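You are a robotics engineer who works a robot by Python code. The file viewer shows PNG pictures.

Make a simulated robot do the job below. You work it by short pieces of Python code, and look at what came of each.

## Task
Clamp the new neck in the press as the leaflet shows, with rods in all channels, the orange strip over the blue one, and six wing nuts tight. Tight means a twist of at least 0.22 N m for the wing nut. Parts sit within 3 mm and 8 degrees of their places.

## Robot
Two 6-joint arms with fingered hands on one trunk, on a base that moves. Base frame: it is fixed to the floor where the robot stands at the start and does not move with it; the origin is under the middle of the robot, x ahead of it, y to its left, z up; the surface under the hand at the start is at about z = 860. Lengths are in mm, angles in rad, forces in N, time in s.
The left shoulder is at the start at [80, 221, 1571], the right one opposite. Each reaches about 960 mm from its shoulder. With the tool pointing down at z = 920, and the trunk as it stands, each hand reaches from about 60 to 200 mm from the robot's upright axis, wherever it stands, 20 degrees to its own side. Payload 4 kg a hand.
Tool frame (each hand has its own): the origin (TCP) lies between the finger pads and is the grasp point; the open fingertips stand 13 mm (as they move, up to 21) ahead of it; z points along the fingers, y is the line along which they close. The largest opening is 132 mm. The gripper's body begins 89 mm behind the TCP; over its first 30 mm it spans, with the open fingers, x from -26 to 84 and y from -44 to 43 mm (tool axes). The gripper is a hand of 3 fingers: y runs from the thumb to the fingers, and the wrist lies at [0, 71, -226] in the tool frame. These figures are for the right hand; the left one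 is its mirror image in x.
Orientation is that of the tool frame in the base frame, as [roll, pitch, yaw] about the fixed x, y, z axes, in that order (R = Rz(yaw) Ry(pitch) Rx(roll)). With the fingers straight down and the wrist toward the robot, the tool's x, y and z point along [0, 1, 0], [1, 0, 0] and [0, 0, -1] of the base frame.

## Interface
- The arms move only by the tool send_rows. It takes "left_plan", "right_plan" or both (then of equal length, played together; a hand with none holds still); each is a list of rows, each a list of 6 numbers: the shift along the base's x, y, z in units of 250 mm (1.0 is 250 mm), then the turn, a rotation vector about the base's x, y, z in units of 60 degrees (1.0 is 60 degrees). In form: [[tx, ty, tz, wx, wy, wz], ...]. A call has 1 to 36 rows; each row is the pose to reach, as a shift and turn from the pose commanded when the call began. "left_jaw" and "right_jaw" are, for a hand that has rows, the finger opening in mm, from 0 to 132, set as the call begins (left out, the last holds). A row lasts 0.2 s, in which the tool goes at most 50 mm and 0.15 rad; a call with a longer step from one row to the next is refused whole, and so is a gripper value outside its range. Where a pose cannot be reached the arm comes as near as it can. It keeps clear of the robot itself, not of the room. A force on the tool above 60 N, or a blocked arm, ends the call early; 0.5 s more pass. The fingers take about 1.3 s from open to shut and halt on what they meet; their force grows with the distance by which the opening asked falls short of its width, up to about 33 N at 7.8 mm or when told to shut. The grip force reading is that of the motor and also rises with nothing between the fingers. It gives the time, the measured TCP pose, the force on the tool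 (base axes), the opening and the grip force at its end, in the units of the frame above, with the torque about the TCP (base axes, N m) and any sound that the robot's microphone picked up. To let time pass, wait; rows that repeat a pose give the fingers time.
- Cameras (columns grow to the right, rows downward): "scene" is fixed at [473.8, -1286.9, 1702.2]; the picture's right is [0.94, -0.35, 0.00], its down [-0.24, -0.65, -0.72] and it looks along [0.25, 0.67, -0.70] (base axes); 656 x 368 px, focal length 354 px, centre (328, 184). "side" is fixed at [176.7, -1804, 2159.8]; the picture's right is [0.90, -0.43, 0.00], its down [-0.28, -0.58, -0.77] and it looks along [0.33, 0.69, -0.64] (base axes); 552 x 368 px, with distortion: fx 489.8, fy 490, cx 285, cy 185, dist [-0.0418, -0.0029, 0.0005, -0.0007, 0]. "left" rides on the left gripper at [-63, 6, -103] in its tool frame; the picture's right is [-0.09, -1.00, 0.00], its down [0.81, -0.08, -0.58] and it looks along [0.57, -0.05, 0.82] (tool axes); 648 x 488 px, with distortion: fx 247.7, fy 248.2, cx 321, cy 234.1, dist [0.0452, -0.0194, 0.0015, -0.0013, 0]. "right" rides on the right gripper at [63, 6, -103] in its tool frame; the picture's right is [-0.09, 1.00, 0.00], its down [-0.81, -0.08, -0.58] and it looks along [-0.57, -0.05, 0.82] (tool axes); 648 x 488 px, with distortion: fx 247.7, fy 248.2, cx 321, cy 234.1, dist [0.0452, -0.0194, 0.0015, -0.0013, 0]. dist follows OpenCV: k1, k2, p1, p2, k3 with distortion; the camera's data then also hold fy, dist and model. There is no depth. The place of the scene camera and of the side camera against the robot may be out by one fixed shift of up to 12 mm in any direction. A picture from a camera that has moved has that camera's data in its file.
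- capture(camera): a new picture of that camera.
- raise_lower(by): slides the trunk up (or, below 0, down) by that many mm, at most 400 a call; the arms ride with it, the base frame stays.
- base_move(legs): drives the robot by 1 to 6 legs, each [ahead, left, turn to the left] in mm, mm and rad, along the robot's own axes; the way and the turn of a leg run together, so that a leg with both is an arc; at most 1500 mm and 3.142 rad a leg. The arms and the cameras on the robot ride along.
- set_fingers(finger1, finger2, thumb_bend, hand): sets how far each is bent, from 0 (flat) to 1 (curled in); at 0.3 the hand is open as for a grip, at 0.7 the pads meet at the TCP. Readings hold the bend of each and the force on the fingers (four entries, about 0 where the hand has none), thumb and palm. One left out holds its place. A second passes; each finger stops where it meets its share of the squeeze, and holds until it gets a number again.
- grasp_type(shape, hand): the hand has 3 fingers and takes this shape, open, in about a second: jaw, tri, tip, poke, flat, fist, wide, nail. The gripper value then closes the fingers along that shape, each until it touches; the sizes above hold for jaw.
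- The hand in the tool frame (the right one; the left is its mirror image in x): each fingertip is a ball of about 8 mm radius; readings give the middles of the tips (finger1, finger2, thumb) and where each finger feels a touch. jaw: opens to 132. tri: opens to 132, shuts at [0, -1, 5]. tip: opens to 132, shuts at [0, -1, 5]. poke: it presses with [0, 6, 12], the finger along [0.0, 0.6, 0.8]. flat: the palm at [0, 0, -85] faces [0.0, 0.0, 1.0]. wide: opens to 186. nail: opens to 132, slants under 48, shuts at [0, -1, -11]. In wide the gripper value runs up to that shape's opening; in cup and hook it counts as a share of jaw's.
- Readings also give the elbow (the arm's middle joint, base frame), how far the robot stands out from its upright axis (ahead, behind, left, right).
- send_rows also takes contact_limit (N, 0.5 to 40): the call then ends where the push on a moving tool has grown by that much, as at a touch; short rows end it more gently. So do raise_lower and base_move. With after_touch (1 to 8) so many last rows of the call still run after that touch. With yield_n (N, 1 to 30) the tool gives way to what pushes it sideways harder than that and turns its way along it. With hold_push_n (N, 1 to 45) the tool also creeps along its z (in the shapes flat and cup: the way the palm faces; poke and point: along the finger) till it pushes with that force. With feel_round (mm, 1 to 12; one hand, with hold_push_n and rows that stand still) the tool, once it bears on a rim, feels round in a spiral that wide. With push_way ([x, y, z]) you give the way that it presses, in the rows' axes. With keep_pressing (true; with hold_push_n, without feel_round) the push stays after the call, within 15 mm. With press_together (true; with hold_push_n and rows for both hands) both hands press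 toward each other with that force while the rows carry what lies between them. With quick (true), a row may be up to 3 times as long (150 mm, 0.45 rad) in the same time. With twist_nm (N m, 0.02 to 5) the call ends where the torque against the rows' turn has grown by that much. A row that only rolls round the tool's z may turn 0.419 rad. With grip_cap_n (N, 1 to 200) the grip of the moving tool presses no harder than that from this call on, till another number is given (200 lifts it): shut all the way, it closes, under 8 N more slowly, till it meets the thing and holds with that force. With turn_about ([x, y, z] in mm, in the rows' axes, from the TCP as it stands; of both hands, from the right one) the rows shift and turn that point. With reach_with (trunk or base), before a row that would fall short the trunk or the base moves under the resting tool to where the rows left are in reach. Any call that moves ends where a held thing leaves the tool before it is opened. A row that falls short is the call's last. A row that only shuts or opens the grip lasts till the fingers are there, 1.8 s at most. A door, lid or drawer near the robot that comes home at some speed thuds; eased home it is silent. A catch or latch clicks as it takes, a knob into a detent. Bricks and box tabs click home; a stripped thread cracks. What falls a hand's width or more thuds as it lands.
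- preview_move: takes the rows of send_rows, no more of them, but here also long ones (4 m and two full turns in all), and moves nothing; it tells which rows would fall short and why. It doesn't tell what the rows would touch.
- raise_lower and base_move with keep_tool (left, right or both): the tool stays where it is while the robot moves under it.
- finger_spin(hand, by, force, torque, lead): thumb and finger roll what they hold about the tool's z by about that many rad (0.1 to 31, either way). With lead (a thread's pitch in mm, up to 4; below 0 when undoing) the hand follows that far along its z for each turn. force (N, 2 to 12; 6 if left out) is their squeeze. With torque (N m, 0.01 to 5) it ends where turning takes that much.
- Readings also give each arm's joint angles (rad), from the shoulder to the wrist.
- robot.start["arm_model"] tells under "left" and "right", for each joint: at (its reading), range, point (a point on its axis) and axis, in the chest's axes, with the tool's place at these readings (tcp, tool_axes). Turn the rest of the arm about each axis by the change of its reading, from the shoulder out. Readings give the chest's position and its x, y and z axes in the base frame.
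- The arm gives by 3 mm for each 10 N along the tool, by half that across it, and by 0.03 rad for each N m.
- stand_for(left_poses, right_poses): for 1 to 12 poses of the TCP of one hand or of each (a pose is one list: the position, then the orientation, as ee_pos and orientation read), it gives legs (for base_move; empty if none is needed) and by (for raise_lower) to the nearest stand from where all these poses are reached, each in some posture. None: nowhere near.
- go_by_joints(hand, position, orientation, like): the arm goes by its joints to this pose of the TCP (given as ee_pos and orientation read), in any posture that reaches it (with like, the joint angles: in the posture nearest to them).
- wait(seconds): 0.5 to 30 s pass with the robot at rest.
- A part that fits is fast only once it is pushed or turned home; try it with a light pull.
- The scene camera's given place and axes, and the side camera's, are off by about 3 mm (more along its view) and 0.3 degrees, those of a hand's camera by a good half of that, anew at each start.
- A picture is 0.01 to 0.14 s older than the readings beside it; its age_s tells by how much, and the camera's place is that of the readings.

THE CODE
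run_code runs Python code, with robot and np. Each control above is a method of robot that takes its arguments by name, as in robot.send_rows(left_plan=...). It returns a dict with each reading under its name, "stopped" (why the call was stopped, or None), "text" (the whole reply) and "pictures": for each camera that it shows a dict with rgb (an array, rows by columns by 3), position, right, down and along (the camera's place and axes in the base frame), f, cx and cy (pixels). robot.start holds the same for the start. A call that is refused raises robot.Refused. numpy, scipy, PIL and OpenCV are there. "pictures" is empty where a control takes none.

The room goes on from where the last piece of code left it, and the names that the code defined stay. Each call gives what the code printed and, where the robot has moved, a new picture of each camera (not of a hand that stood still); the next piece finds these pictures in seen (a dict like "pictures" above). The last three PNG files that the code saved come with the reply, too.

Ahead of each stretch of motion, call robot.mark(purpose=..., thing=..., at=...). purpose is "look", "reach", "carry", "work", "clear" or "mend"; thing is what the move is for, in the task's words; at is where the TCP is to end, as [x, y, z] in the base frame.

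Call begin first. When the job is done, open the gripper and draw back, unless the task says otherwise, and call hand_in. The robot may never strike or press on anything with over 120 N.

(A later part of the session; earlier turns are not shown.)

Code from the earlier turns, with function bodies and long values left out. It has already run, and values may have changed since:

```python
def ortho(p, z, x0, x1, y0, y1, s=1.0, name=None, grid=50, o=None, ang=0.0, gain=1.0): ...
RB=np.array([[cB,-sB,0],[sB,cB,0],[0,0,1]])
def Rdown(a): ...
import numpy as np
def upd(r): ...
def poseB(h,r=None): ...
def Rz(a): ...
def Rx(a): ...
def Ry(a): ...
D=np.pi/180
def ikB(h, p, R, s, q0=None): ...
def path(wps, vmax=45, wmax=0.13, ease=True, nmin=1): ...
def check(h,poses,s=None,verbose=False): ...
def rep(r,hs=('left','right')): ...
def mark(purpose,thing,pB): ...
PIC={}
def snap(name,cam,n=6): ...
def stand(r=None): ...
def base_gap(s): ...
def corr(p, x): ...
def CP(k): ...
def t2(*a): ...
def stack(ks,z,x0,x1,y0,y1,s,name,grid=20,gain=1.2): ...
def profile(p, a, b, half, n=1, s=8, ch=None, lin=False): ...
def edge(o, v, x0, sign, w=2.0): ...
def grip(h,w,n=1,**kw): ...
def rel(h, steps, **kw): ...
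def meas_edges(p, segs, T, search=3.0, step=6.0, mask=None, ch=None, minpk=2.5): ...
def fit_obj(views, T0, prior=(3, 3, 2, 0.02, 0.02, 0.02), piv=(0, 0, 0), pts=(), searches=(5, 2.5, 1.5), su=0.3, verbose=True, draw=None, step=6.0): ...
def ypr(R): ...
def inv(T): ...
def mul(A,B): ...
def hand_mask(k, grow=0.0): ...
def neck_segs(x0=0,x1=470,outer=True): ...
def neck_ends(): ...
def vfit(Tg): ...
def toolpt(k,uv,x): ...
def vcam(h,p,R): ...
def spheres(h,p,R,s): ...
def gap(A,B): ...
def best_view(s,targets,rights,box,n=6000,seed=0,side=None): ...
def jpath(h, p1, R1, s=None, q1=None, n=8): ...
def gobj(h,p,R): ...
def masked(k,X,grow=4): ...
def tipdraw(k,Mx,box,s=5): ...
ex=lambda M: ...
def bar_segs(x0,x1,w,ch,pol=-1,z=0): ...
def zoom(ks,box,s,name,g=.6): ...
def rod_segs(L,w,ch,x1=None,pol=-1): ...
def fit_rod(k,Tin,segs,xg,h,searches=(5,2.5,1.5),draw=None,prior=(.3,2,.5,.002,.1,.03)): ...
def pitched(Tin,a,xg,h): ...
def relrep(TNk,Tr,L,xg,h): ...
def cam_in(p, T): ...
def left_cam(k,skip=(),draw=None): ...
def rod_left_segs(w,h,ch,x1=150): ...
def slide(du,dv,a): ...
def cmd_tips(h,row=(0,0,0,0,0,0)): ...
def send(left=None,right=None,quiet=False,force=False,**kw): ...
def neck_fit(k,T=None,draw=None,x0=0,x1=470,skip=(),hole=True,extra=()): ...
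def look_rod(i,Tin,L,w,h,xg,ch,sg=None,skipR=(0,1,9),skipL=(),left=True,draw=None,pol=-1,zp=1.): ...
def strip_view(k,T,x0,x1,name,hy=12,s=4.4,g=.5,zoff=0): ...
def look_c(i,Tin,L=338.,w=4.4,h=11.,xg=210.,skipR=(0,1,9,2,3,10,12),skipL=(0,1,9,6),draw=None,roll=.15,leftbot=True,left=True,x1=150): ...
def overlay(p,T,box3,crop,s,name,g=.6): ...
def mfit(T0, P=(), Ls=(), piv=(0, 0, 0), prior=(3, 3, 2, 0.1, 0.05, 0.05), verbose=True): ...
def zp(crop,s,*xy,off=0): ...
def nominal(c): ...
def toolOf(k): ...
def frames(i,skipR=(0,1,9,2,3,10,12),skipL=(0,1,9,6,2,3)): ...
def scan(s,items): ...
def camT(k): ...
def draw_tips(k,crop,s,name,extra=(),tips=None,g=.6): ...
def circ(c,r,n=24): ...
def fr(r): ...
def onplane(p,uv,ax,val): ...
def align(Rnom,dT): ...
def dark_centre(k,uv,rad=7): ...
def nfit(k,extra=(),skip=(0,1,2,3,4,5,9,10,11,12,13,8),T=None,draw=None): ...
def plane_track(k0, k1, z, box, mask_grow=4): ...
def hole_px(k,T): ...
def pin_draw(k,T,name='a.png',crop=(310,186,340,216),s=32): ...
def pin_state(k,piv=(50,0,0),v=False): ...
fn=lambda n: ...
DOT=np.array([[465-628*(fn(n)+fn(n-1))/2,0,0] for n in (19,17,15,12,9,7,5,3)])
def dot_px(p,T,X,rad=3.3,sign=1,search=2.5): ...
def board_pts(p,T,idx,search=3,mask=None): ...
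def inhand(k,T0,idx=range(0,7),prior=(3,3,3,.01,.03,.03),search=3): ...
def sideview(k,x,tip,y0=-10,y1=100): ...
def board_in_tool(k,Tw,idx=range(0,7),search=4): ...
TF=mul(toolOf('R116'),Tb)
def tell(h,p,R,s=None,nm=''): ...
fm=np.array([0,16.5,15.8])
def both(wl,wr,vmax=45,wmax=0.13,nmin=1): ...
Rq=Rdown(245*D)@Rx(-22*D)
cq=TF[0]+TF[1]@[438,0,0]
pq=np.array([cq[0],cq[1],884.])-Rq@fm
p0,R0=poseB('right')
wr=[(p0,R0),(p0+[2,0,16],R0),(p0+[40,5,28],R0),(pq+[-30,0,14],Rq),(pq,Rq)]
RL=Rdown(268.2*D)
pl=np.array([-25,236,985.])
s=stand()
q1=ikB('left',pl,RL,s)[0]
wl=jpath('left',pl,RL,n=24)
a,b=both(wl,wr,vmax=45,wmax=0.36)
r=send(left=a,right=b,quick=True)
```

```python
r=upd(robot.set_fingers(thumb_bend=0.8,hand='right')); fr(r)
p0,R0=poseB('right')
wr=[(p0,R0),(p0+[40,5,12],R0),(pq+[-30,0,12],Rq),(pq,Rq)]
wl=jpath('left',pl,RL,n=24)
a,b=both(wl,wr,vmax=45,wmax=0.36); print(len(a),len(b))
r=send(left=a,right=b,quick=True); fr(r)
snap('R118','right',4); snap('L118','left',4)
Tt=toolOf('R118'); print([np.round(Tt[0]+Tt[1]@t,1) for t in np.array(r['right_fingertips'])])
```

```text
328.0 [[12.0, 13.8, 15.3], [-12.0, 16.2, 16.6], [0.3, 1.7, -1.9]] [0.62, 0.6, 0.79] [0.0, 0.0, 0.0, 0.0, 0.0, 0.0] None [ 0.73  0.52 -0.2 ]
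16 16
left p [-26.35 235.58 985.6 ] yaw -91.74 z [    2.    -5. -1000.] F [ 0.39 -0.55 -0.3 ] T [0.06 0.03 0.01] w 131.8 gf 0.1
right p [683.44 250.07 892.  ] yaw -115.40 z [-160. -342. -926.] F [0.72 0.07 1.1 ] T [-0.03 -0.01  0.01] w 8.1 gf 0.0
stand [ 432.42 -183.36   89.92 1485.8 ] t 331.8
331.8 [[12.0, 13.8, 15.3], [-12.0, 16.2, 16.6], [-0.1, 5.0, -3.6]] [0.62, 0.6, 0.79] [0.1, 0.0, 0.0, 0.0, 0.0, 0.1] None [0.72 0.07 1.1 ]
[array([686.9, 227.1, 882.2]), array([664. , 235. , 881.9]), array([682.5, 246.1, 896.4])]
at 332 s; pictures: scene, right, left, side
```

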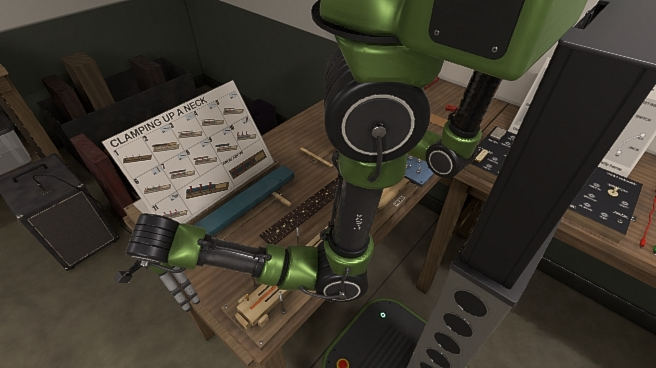

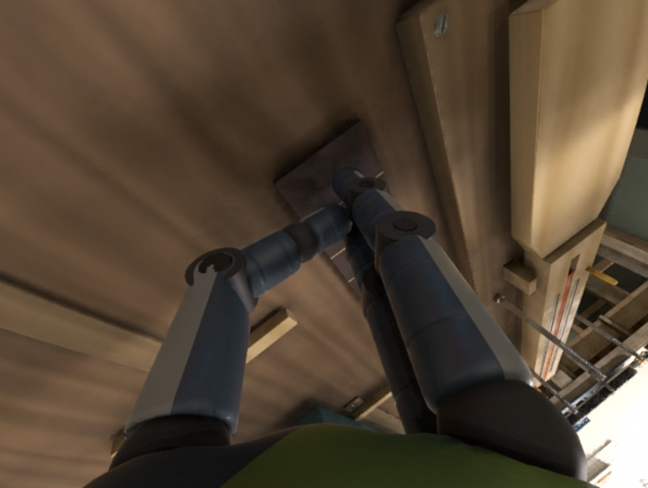

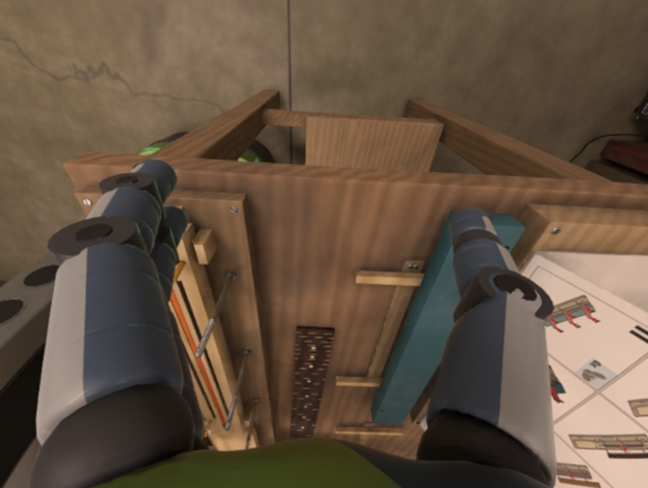

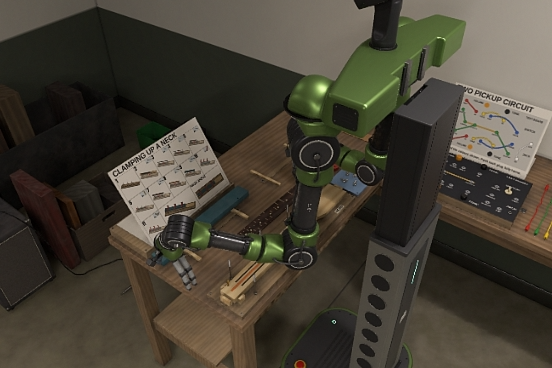

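```python
mark('work','fretboard',[630,250,882])
r=rel('right',[(0,0,-4),(0,0,-7),(0,0,-9),(0,0,-11),(0,0,-13),(0,0,-14)],contact_limit=5); fr(r)
snap('R119','right',3)
r=rel('right',[(-4,0,-0.7),(-14,0,-0.7),(-28,0,-0.7),(-42,0,-0.7),(-50,0,-0.7)]); fr(r)
snap('R120','right',3); snap('L120','left',4)
stack(['L118','L120'],865.5,0,560,170,320,2,'s.png')
```

```text
STOPPED: stopped in row 6 (right hand): the force on the tool changed by as much as was asked; the commanded pose now lies on the row's line, as far along as the tool got
right p [683.41 250.42 881.2 ] yaw -115.40 z [-161. -345. -925.] F [0.14 0.04 2.6 ] T [-0.04  0.05 -0.01] w 8.2 gf 1.1
stand [ 432.46 -183.5    89.92 1485.8 ] t 333.7
333.7 [[11.7, 14.7, 15.3], [-12.0, 16.2, 16.6], [-0.1, 5.0, -3.6]] [0.61, 0.59, 0.79] [0.9, 1.3, 0.0, 0.0, 0.0, 0.0] [[11.9, 11.6, 21.1], [-12.5, 11.9, 21.3], None] [0.14 0.04 2.6 ]
right p [634.02 250.5  880.1 ] yaw -115.42 z [-160. -344. -925.] F [ 1.74 -0.36  3.  ] T [-0.04  0.02  0.03] w 8.1 gf 1.4
stand [ 432.37 -183.67   89.92 1485.8 ] t 335.1
335.1 [[12.4, 13.8, 15.2], [-12.0, 16.2, 16.6], [-0.1, 5.0, -3.6]] [0.61, 0.6, 0.79] [0.8, 1.4, 0.0, 0.0, 0.0, 0.0] [[10.6, 12.3, 20.8], [-11.8, 13.3, 21.6], None] [ 1.74 -0.36  3.  ]
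at 335 s; pictures: scene, right, side, s.png
```

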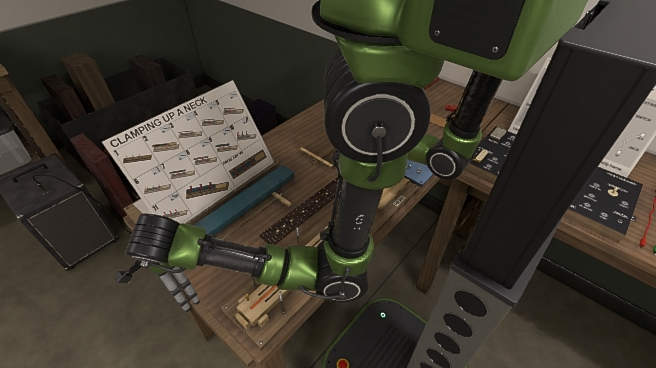

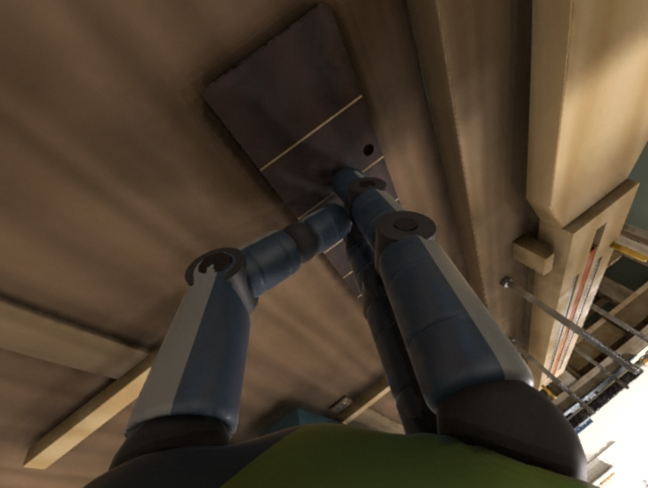

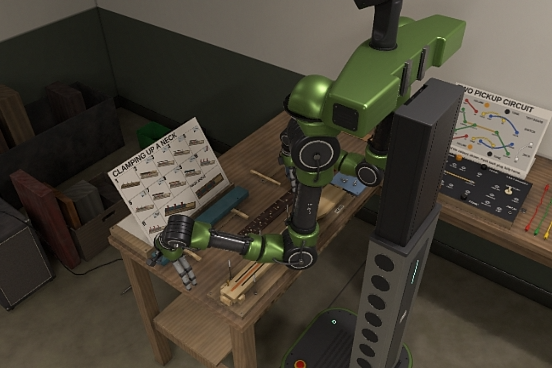

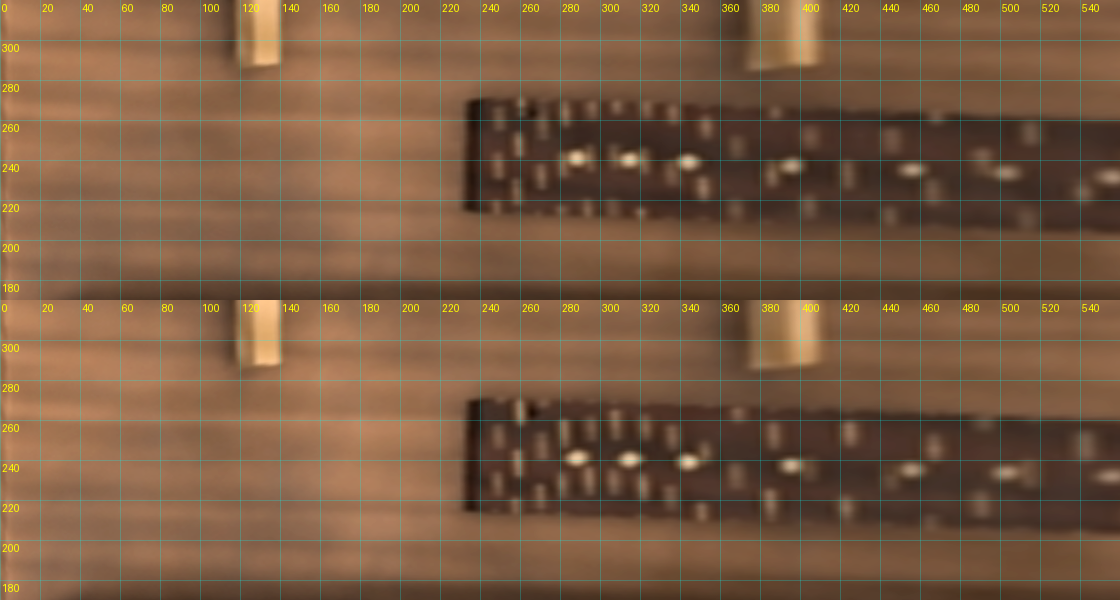

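```python
f1=np.array([12.2,14.5,15.4]); f2=np.array([-12,15.8,16.0])
for az in (235,240,245,250):
    Rk=Rdown(az*D)@Ry(-10.5*D)@Rx(-20*D)
    for u in (714,262): tell('right',np.array([u,229,868.5])-Rk@f1,Rk,nm=az)
    print(Rk@(f2-f1))
Tt=toolOf('R120'); print([np.round(Tt[0]+Tt[1]@t,1) for t in (f1,f2)])
ortho(CP('R120'),865.3,600,740,180,300,7,'o.png',10,gain=1.8)
```

```text
235 right [716. 250. 880.] m0.20 s204 q [ 0.3  -0.07  0.    1.76  0.06 -1.3  -2.81] elbow [ 655.  -94. 1110.]
235 right [264. 250. 880.] m0.63 s108 q [-0.8   0.28  0.    1.32 -0.32 -1.38 -1.68] elbow [ 552.   -5. 1137.]
[-20.33  12.49   4.29]
240 right [715. 250. 880.] m0.11 s202 q [ 0.3  -0.07  0.    1.75  0.09 -1.31 -2.89] elbow [ 656.  -91. 1110.]
240 right [263. 250. 880.] m0.66 s105 q [-0.79  0.29  0.    1.31 -0.29 -1.35 -1.77] elbow [ 550.   -3. 1139.]
[-21.34  10.67   4.29]
245 right [713. 250. 880.] m0.03 s199 q [ 0.29 -0.06  0.    1.74  0.12 -1.32 -2.97] elbow [ 657.  -87. 1110.]
245 right [261. 250. 880.] m0.69 s103 q [-0.79  0.3   0.    1.29 -0.27 -1.32 -1.85] elbow [ 548.    0. 1140.]
[-22.19   8.77   4.29]
250 right [711. 250. 880.] m-0.05 s197 q [ 0.28 -0.05  0.    1.73  0.15 -1.33 -3.06] elbow [ 657.  -84. 1110.]
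250 right [259. 250. 880.] m0.72 s100 q [-0.78  0.31  0.    1.28 -0.24 -1.29 -1.94] elbow [ 546.    3. 1142.]
[-22.87   6.8    4.29]
[array([638.3, 227.6, 872.7]), array([615.8, 236.7, 872.6])]
at 335 s; pictures: o.png
```

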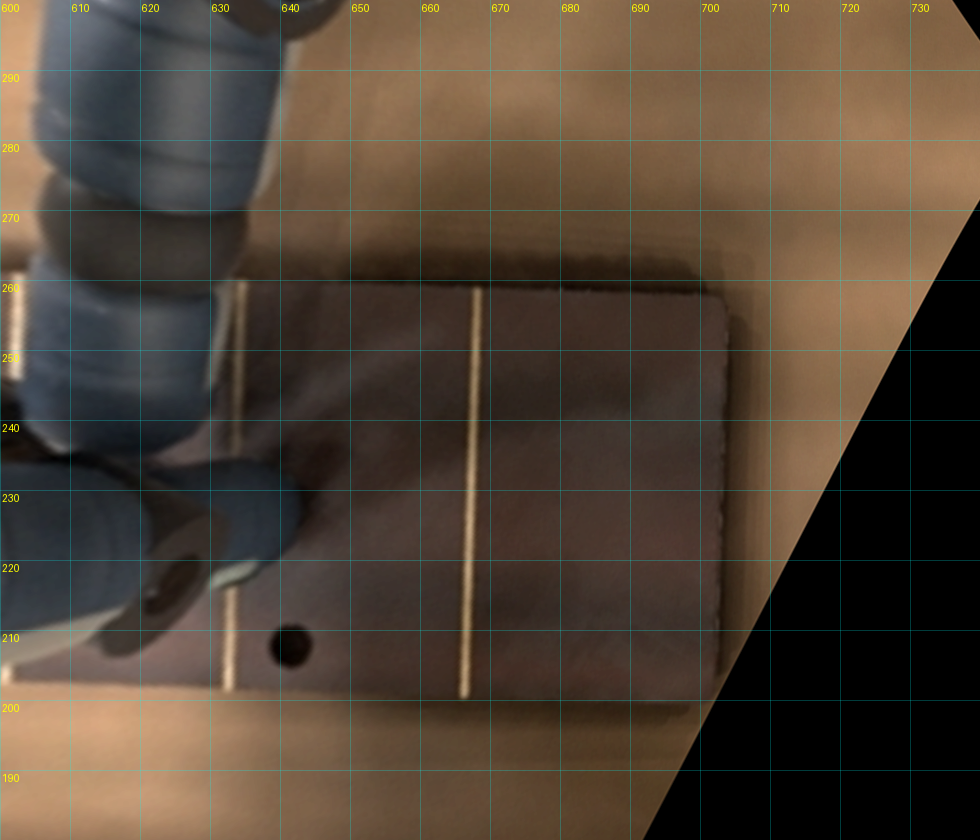

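```python
Rk=Rdown(241*D)@Ry(-10.5*D)@Rx(-20*D)
pk=np.array([713.5,227,877.])-Rk@f1
p0,R0=poseB('right')
mark('mend','fretboard',pk-[0,0,9])
r=send(right=path([(p0,R0),(p0+[6,0,7],R0),(pk+[-20,0,3],Rk),(pk,Rk)],vmax=20)); 
r=rel('right',[(0,0,-4),(0,0,-7),(0,0,-9),(0,0,-10.5),(0,0,-12),(0,0,-13)],contact_limit=5); fr(r)
snap('R121','right',3); Tt=toolOf('R121'); print([np.round(Tt[0]+Tt[1]@t,1) for t in (f1,f2)])
```

```text
STOPPED: stopped in row 3 (right hand): the held thing left the tool; the commanded pose is now the measured one
right p [640.83 249.24 884.8 ] yaw -115.37 z [-170. -335. -927.] F [-0.5 -0.3 -0.1] T [0.   0.01 0.02] w 8.1 gf 0.1
stand [ 432.2  -183.36   89.92 1485.8 ] t 336.1
STOPPED: stopped in row 4 (right hand): the force on the tool changed by as much as was asked; the commanded pose now lies on the row's line, as far along as the tool got
right p [641.06 250.93 881.9 ] yaw -115.28 z [-168. -336. -927.] F [ 0.25 -0.59  1.3 ] T [0.   0.01 0.02] w 8.4 gf 0.5
stand [ 432.42 -183.36   89.92 1485.7 ] t 337.4
337.4 [[12.4, 13.8, 15.2], [-11.8, 14.4, 15.9], [-0.1, 5.0, -3.6]] [0.61, 0.6, 0.79] [1.1, 0.7, 0.0, 0.0, 0.0, 0.0] [[11.9, 12.3, 22.2], [-11.0, 13.2, 21.7], None] [ 0.25 -0.59  1.3 ]
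[array([644.6, 228.7, 871.4]), array([622.1, 237.8, 871.6])]
at 337 s; pictures: scene, right, side
```

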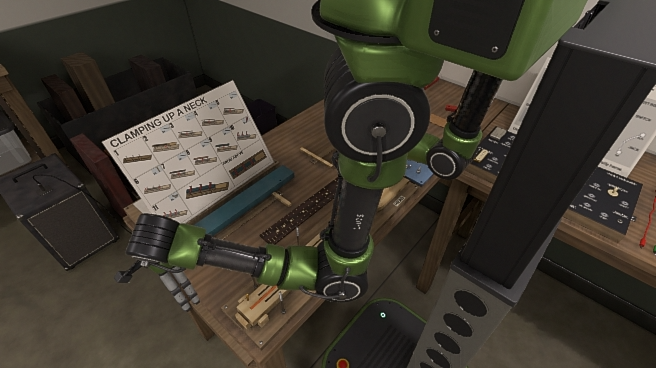

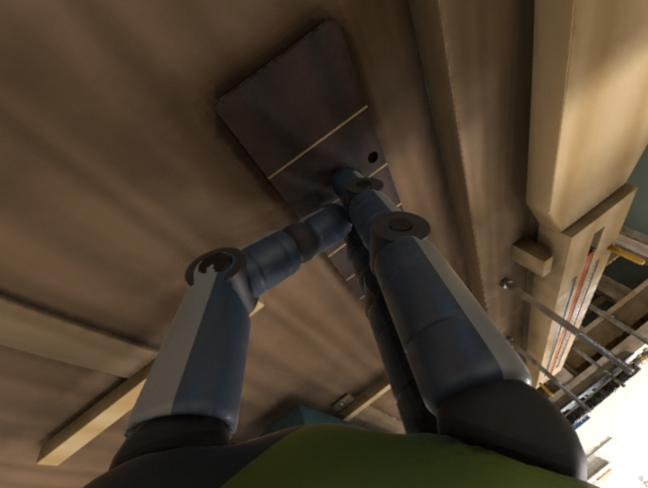

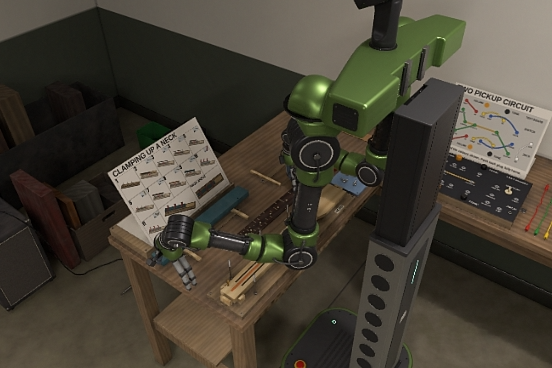

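```python
def goto(h,wps,vmax=30,wmax=0.13,**kw):
    # wps without the start; goes on once if the call ends because a mere touch was lost
    for t in range(3):
        r=send(**{h:path([poseB(h)]+list(wps),vmax,wmax)},**kw)
        if not(r['stopped'] and 'held thing left' in r['stopped']): break
        p=poseB(h)[0]; i=int(np.argmin([np.linalg.norm(p-w[0]) for w in wps]))
        wps=wps[min(i+1,len(wps)-1):]
    return r
p0,R0=poseB('right')
r=goto('right',[(p0+[6,0,7],R0),(pk+[-20,0,3],Rk),(pk,Rk)],vmax=20)
assert np.linalg.norm(poseB('right')[0]-pk)<4
r=rel('right',[(0,0,-4),(0,0,-7),(0,0,-9),(0,0,-10.5),(0,0,-12),(0,0,-13)],contact_limit=5); fr(r)
snap('R121','right',3); Tt=toolOf('R121'); print([np.round(Tt[0]+Tt[1]@t,1) for t in (f1,f2)])
```

```text
STOPPED: stopped in row 3 (right hand): the held thing left the tool; the commanded pose is now the measured one
right p [644.74 249.98 885.4 ] yaw -115.35 z [-174. -330. -928.] F [-0.43 -1.02 -0.4 ] T [ 0.03 -0.03  0.01] w 8.1 gf 0.0
stand [ 432.29 -183.4    89.92 1485.8 ] t 338.3
right p [714.59 248.74 888.1 ] yaw -114.98 z [-313. -219. -924.] F [ 0.78  0.83 -0.1 ] T [-0.08 -0.02 -0.01] w 8.1 gf 0.1
stand [ 432.64 -183.59   89.92 1485.8 ] t 339.8
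STOPPED: stopped in row 6 (right hand): the force on the tool changed by as much as was asked; the commanded pose now lies on the row's line, as far along as the tool got
right p [713.86 249.7  880.9 ] yaw -114.98 z [-313. -219. -924.] F [0.82 0.47 0.8 ] T [-0.01  0.03  0.01] w 8.1 gf 0.2
stand [ 432.69 -183.5    89.92 1485.7 ] t 341.7
341.7 [[11.8, 12.5, 14.7], [-11.8, 14.4, 15.9], [-0.1, 5.0, -3.6]] [0.62, 0.6, 0.79] [0.0, 1.0, 0.1, 0.0, 0.0, 0.1] [None, [-9.6, 13.3, 22.2], None] [0.82 0.47 0.8 ]
[array([713.8, 226.9, 868.5]), array([692.3, 237.1, 872.8])]
at 342 s; pictures: scene, right, side
```

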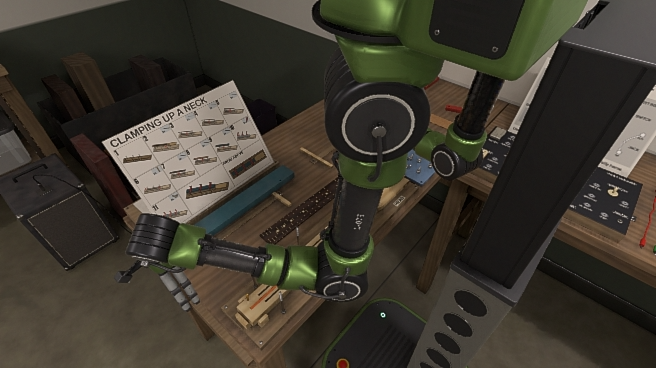

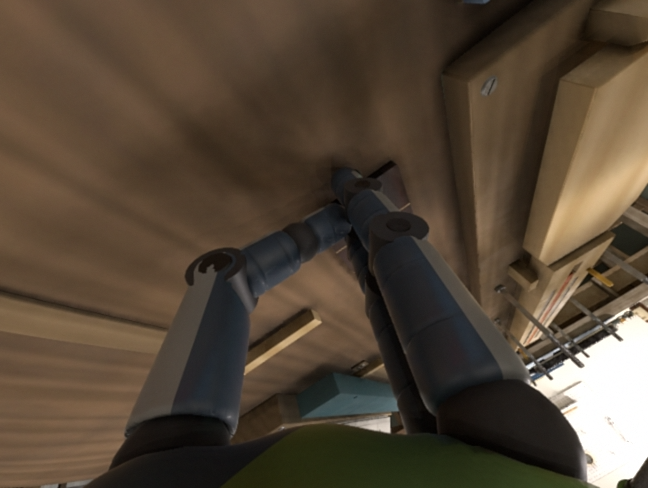

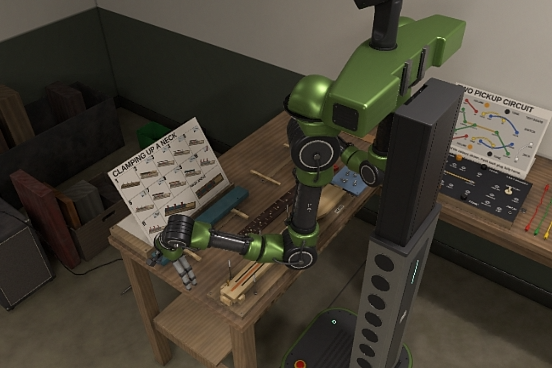

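```python
mark('work','fretboard',[584,254,880])
steps=[(-d,0.033*d,-1.2) for d in (2,7,16,28,43,60,77,94,109,121,128,130)]
r=rel('right',steps); fr(r)
snap('R122','right',3); snap('L122','left',4)
stack(['L122'],865.5,0,600,170,320,2,'s.png')
```

```text
right p [585.68 254.65 879.8 ] yaw -114.96 z [-311. -220. -925.] F [0.81 0.02 1.5 ] T [-0.04  0.02  0.05] w 7.2 gf 0.7
stand [ 432.46 -183.72   89.92 1485.8 ] t 344.5
344.5 [[11.9, 11.7, 16.2], [-11.8, 14.4, 15.9], [-0.1, 5.0, -3.6]] [0.62, 0.6, 0.79] [1.3, 1.3, 0.1, 0.0, 0.1, 0.0] [[6.1, 16.5, 19.5], [-10.6, 13.2, 22.7], None] [0.81 0.02 1.5 ]
at 345 s; pictures: scene, right, side, s.png
```

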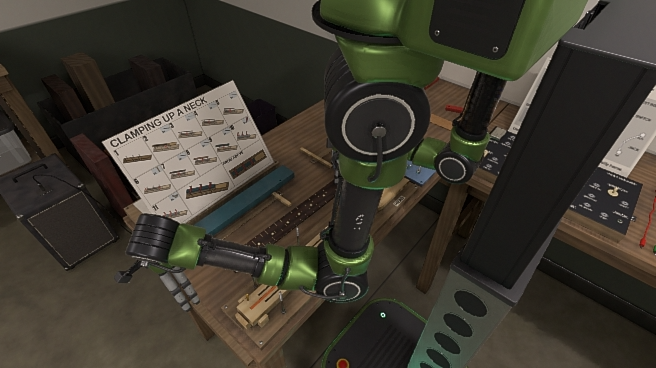

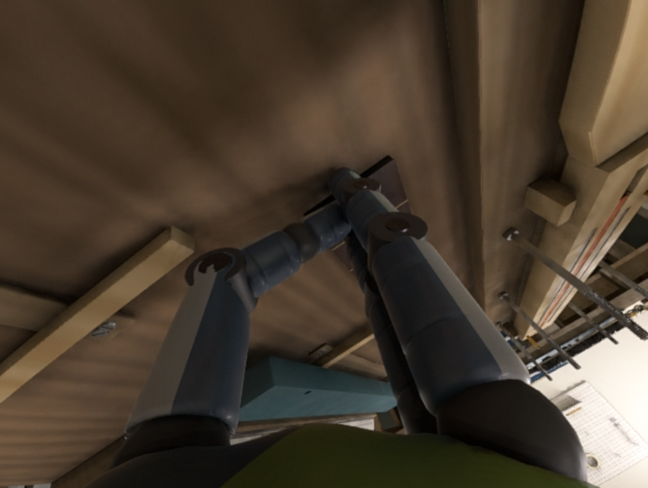

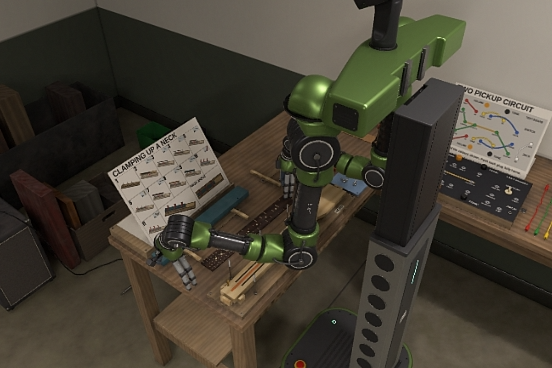

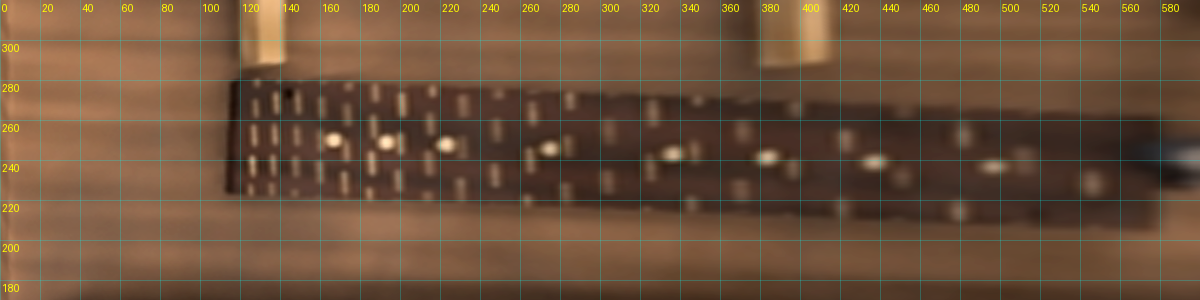

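```python
p0,R0=poseB('right'); 
def rel2(sl,sr,**kw):
    def rows(steps):
        o=[]
        for st_ in steps:
            st_=np.array(st_,float).ravel(); st_=np.r_[st_,np.zeros(6-len(st_))]
            o.append([float(x) for x in np.r_[RB@st_[:3]/250,RB@st_[3:]/(np.pi/3)]])
        return o
    r=upd(robot.send_rows(left_plan=rows(sl),right_plan=rows(sr),**kw)); rep(r); return r
n=17; e=(1-np.cos(np.linspace(0,np.pi,n+1)[1:]))/2
mark('work','fretboard',p0+[-280,11,0])
r=rel2([(3*k,18*k,-70*k,0,0,-0.7*D*k) for k in e],[(-280*k,11.2*k,0) for k in e],left_jaw=84); fr(r)
snap('R123','right',3); snap('L123','left',4)
stack(['L123'],865.5,-200,400,170,320,2,'s.png')
```

```text
left p [-22.4  254.22 915.5 ] yaw -92.49 z [    2.    -7. -1000.] F [0.11 0.85 0.7 ] T [-0.   -0.01 -0.01] w 84.8 gf 0.0
right p [304.53 262.05 880.3 ] yaw -114.95 z [-314. -221. -923.] F [2.84 0.86 5.1 ] T [-0.1   0.05  0.04] w 7.8 gf 3.8
stand [ 432.01 -183.71   89.92 1485.8 ] t 348.8
348.8 [[11.6, 12.4, 15.3], [-11.9, 14.9, 16.2], [-0.1, 5.0, -3.6]] [0.62, 0.6, 0.79] [2.0, 4.6, 0.1, 0.1, 0.1, 0.1] [[6.9, 16.4, 22.2], [-8.7, 17.2, 23.1], None] [2.84 0.86 5.1 ]
at 349 s; pictures: scene, right, left, side, s.png
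```

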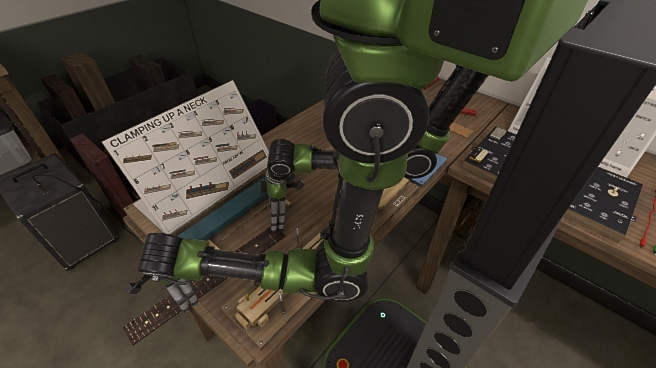

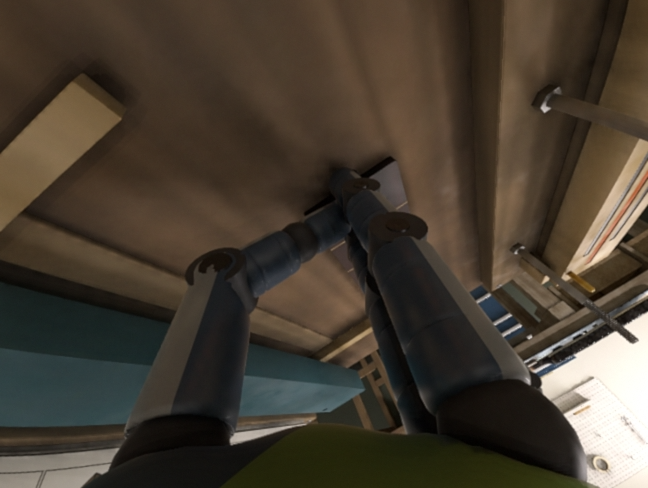

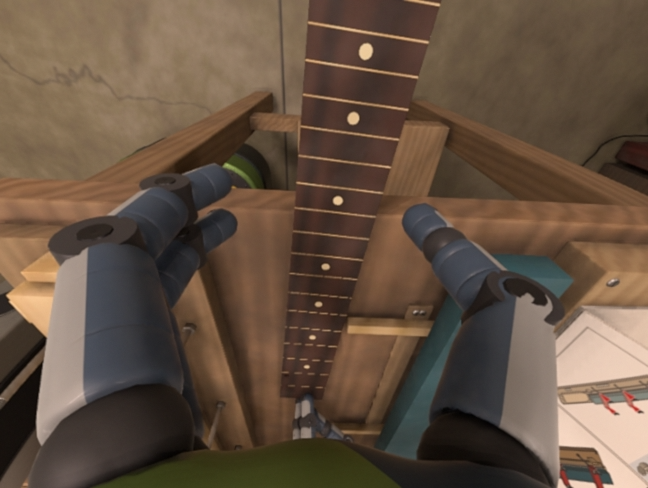

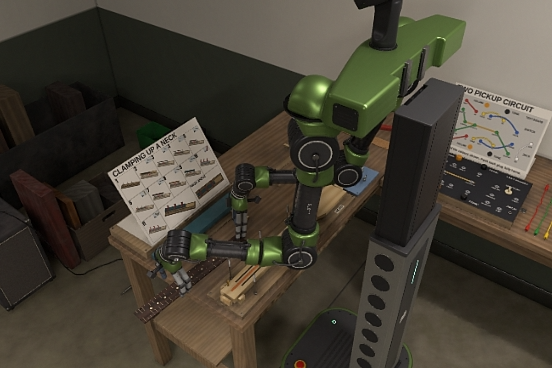

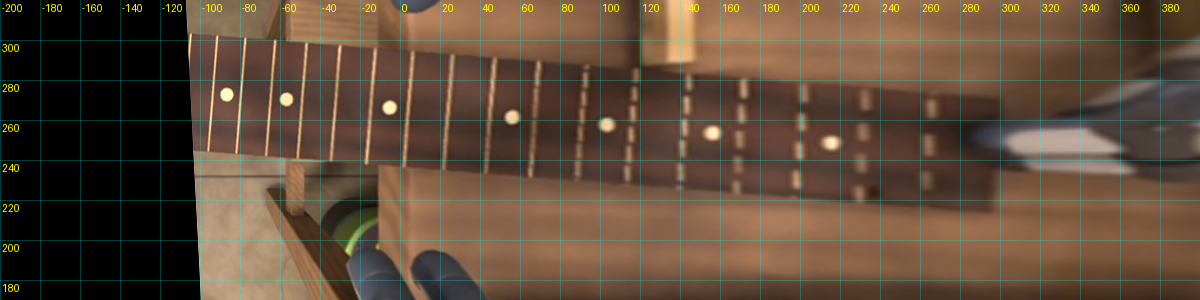

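```python
def fit_board(k,Tw,idx=range(1,8),search=4,prior=(3,3,.5,.005,.005,.02),piv=(235,0,0)):
    p=CP(k); P=board_pts(p,Tw,idx,search); return mfit(Tw,P,piv=piv,prior=prior,verbose=True)
Rw=Rz(-4.6*D); Tw=(np.array([-5.5,266.5,865.5])-Rw@DOT[3],Rw)
TF=fit_board('L123',Tw); print(TF[0],ypr(TF[1]))
ortho(CP('L123'),860.3,-60,160,200,330,5,'o.png',10,gain=1.2)
print(toolOf('L123'))
```

```text
res/sig [ 0.1  0.4 -0.1 -0.3  0.3 -0.3 -0.6  0.3 -0.1 -0.5 -0.5 -0.2  0.8  0.1] 
  dx [-0.4  -0.08  0.9 ] drot [-0.    0.03  0.07]  sd [0.05 0.05 0.11 0.29 0.06 0.03]
[-165.74  279.04  866.52] [-4.53  0.03  0.  ]
(array([-21.59, 254.1 , 915.64]), array([[ 1.  , -0.04,  0.  ],
       [-0.04, -1.  , -0.01],
       [ 0.  ,  0.01, -1.  ]]))
at 349 s; pictures: o.png
```

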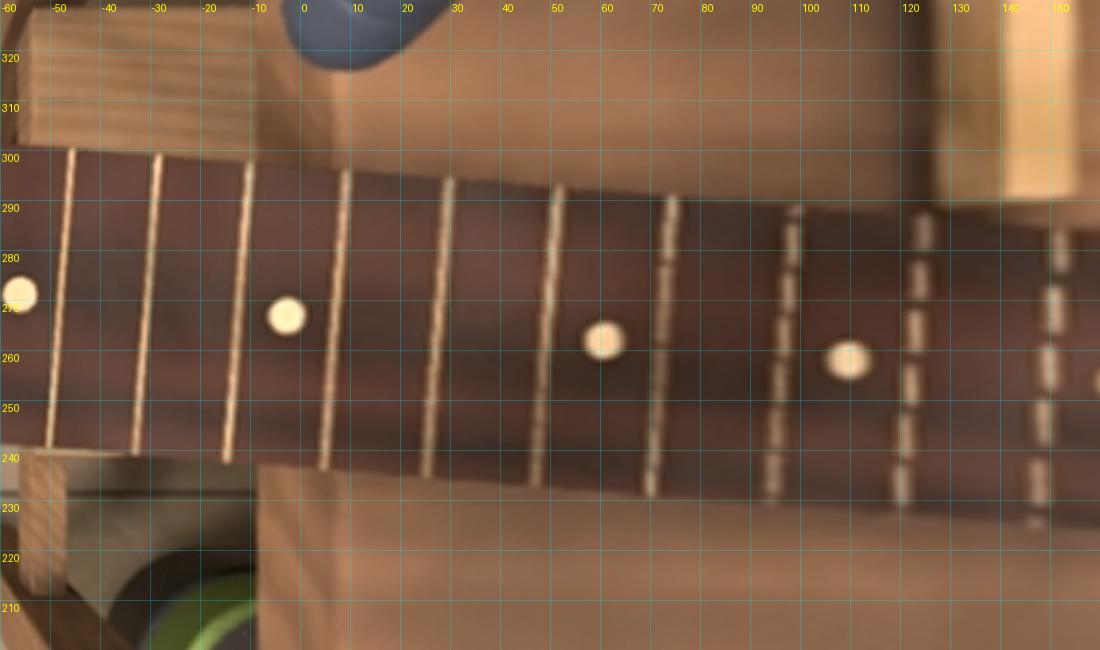

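```python
n=7; e=(1-np.cos(np.linspace(0,np.pi,n+1)[1:]))/2
mark('reach','fretboard',[-21,268,890])
r=rel2([(1.0*k,14*k,-26*k,0,0,-2.6*D*k) for k in e],[(-52*k,1.8*k,0.3*k) for k in e],left_jaw=76); fr(r)
snap('L124','left',4); snap('R124','right',2)
Rw=Rz(-4.9*D); pe=TF[0]+TF[1]@[465,0,0]+[-52,1.8,0]
TF=fit_board('L124',(pe-Rw@[465,0,0],Rw),idx=range(2,8),search=5,prior=(3,3,2,.005,.01,.02)); print(TF[0],ypr(TF[1]))
Tt=toolOf('L124'); Ti=inv(TF); print(Tt[0],[np.round(Ti[0]+Ti[1]@(Tt[0]+Tt[1]@t),1) for t in np.array(r['left_fingertips'])],r['left_fingertips'])
ortho(CP('L124'),860.3,-60,160,200,330,5,'o.png',10,gain=1.2)
```

```text
left p [-22.16 268.26 888.8 ] yaw -94.95 z [    2.    -5. -1000.] F [-0.37 -0.48  0.  ] T [-0.   -0.01  0.  ] w 76.3 gf 0.1
right p [252.47 264.34 880.2 ] yaw -114.96 z [-311. -220. -925.] F [ 1.69 -0.22  2.4 ] T [-0.07  0.    0.02] w 7.8 gf 2.4
stand [ 431.51 -183.79   89.92 1486.6 ] t 350.6
350.6 [[11.6, 12.4, 15.3], [-11.9, 14.9, 16.2], [-0.1, 5.0, -3.6]] [0.62, 0.6, 0.79] [1.1, 2.3, 0.0, 0.0, 0.1, 0.0] [[7.3, 15.5, 20.1], [-8.7, 15.1, 22.6], None] [ 1.69 -0.22  2.4 ]
  res/sig [ 0.   0.   0.   0.  -0.4 -0.2  0.7  0.4 -0.3 -0.2] 
  dx [0.74 0.97 0.21] drot [-0.   -0.   -0.28]  sd [0.11 0.04 0.21 0.29 0.09 0.03]
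[-216.58  285.86  866.49] [-5.18 -0.    0.  ]
[-20.25 267.61 888.52] [array([185.6, -45.4,  15.9]), array([209.3, -45.2,  16.1]), array([197.1,  47.1,  17.4])] [[-11.8, 44.9, 6.3], [11.9, 44.8, 6.1], [0.1, -47.6, 4.4]]
at 351 s; pictures: scene, right, left, side, o.png
```

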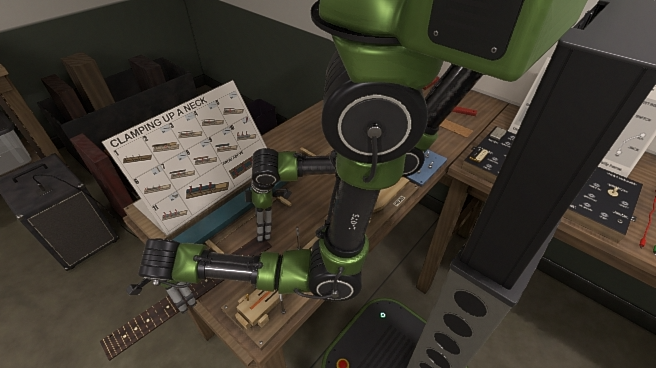

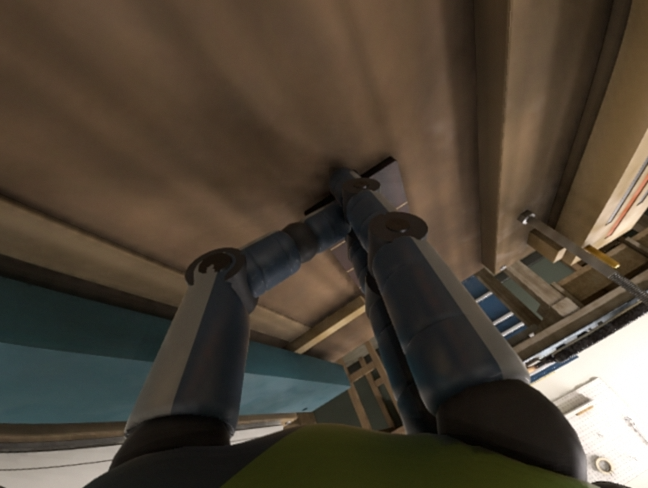

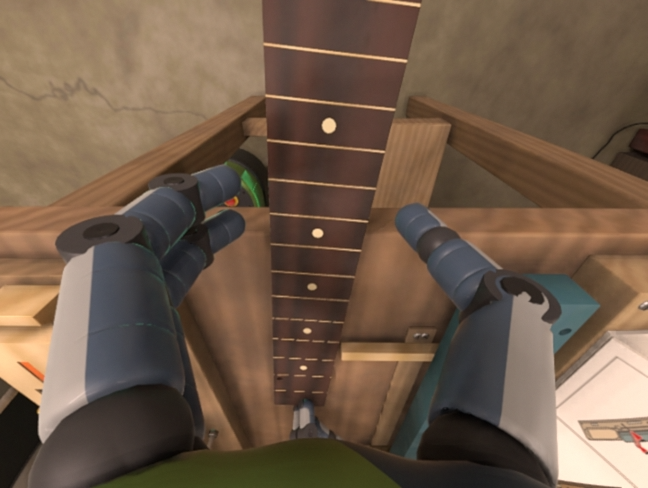

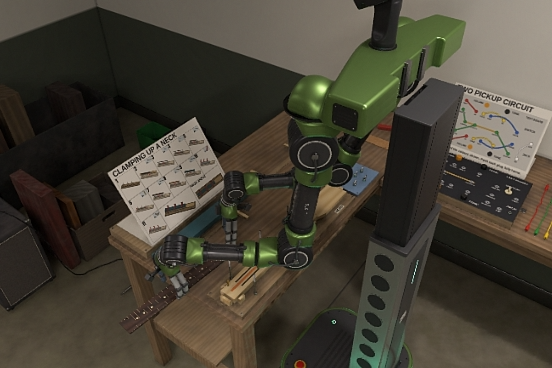

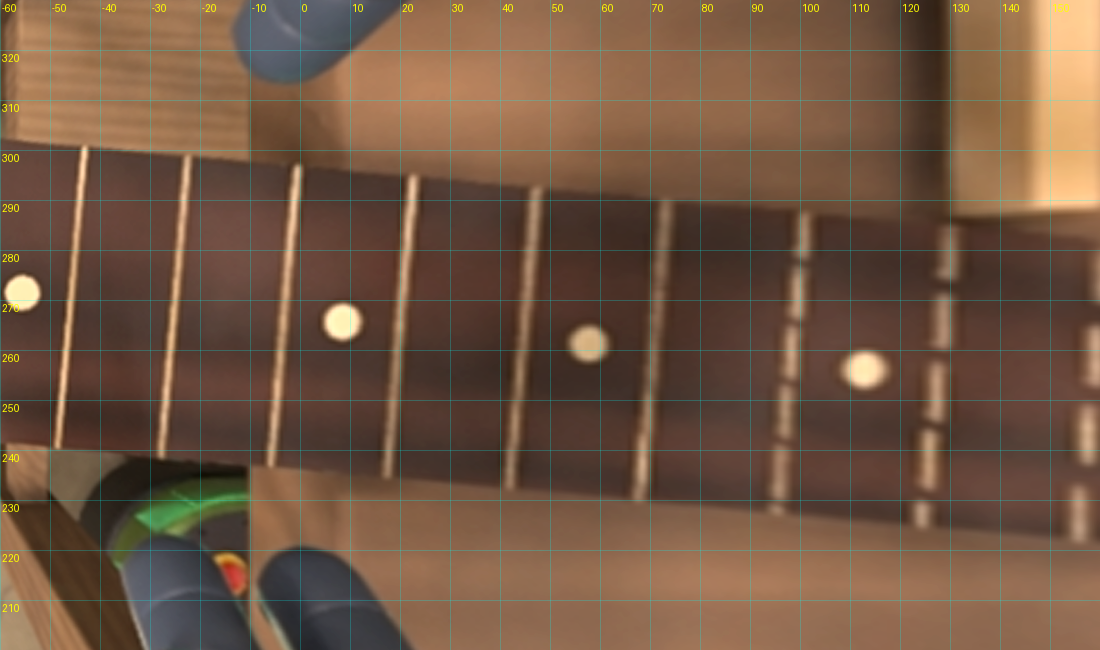

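```python
def fl(r): print(r['clock'],r['left_fingertips'],r['left_bend'],r['left_finger forces'],r.get('left_touch'),RB.T@np.array(r['left_force']))
def tipsB(k,T,h='left'):
    Tt=toolOf(k); Ti=inv(T); print('tips in obj',[np.round(Ti[0]+Ti[1]@(Tt[0]+Tt[1]@t),1) for t in np.array(PIC[k]['st'][h+'_fingertips'])])
mark('reach','fretboard',[-20,268,868])
r=rel('left',[(0,0,-5),(0,0,-13),(0,0,-18.5),(0,0,-20.3)],left_jaw=68); fl(r)
snap('L125','left',4); TF=fit_board('L125',TF,idx=range(2,8),prior=(3,3,3,.005,.01,.02)); tipsB('L125',TF)
```

```text
left p [-21.78 267.26 868.7 ] yaw -94.95 z [    2.    -5. -1000.] F [-0.26 -1.34 -0.1 ] T [ 0.02 -0.    0.  ] w 67.5 gf 0.1
stand [ 431.56 -183.92   89.92 1486.6 ] t 351.8
351.8 [[-11.5, 41.4, 4.7], [11.1, 42.0, 4.8], [-0.2, -43.0, 4.6]] [0.49, 0.49, 0.49] [0.1, 0.1, 0.1, 0.0, 0.0, 0.1] None [-0.26 -1.34 -0.1 ]
  res/sig [ 0.2 -0.  -0.1  0.3 -0.4 -0.5  0.   0.1  0.3  0.1] 
  dx [-2.48  0.98  0.45] drot [-0.   -0.   -0.02]  sd [0.1  0.04 0.17 0.29 0.08 0.03]
tips in obj [array([186.2, -42.3,  -2.3]), array([208.8, -42.8,  -2.4]), array([197.1,  42.1,  -2.6])]
at 352 s; pictures: scene, left, side
```

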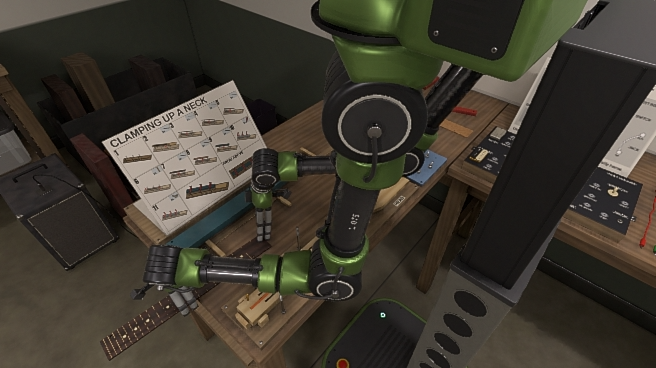

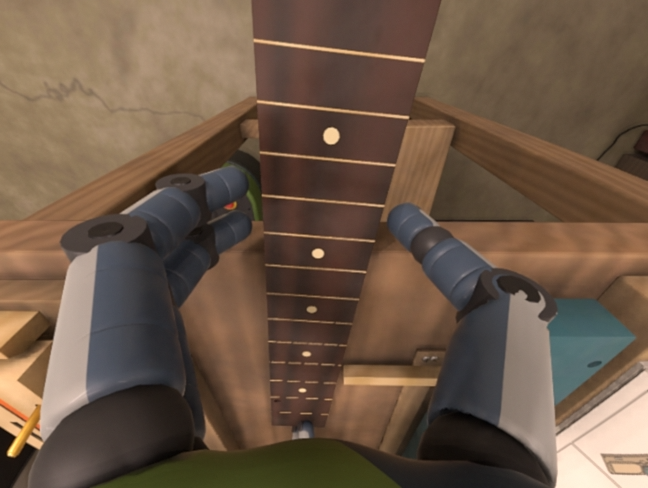

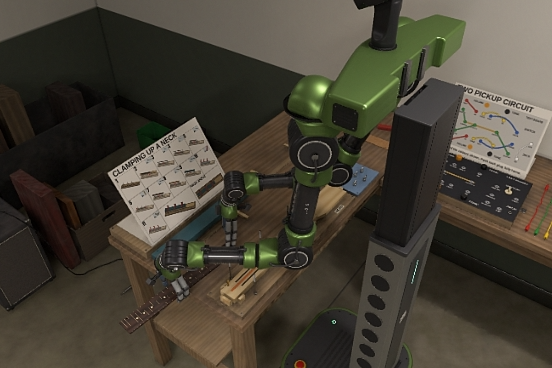

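```python
r=rel('left',[(0,0,-1.5)]); 
r=grip('left',0,n=1,grip_cap_n=30); fl(r)
snap('L126','left',4); TF=fit_board('L126',TF,idx=range(2,8),prior=(3,3,3,.005,.01,.02)); tipsB('L126',TF)
```

```text
left p [-21.63 267.98 865.9 ] yaw -94.95 z [    2.    -5. -1000.] F [-0.44  0.46  0.4 ] T [0.01 0.05 0.01] w 67.5 gf 0.0
stand [ 431.56 -183.92   89.92 1486.6 ] t 352.4
left p [-20.5  268.39 866.8 ] yaw -94.95 z [    0.    -8. -1000.] F [-0.32 -0.17  0.  ] T [-0.14 -0.05  0.07] w 52.6 gf 29.9
stand [ 431.34 -183.69   89.92 1486.6 ] t 353.7
  tips [[-11.2, 35.1, 5.2], [11.3, 34.8, 5.3], [0.2, -33.7, 2.7]] ff [14.7, 14.7, 0.1, 0.0, 29.4, 0.0] touch [[-11.4, 30.2, 5.0], [12.4, 30.2, 4.7], [-0.7, -28.5, 3.0]]
353.7 [[-11.2, 35.1, 5.2], [11.3, 34.8, 5.3], [0.2, -33.7, 2.7]] [0.54, 0.54, 0.54] [14.7, 14.7, 0.1, 0.0, 29.4, 0.0] [[-11.4, 30.2, 5.0], [12.4, 30.2, 4.7], [-0.7, -28.5, 3.0]] [-0.32 -0.17  0.  ]
  res/sig [ 0.1 -0.1 -0.3  0.5 -0.  -0.6  0.5  0.  -0.3  0.2] 
  dx [ 0.6  -1.43 -0.14] drot [ 0.   -0.04  0.39]  sd [0.1  0.04 0.16 0.29 0.07 0.03]
tips in obj [array([186.7, -33.9,  -5.3]), array([209.2, -33.6,  -5.3]), array([198.2,  34.9,  -3.3])]
at 354 s; pictures: scene, left, side
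```

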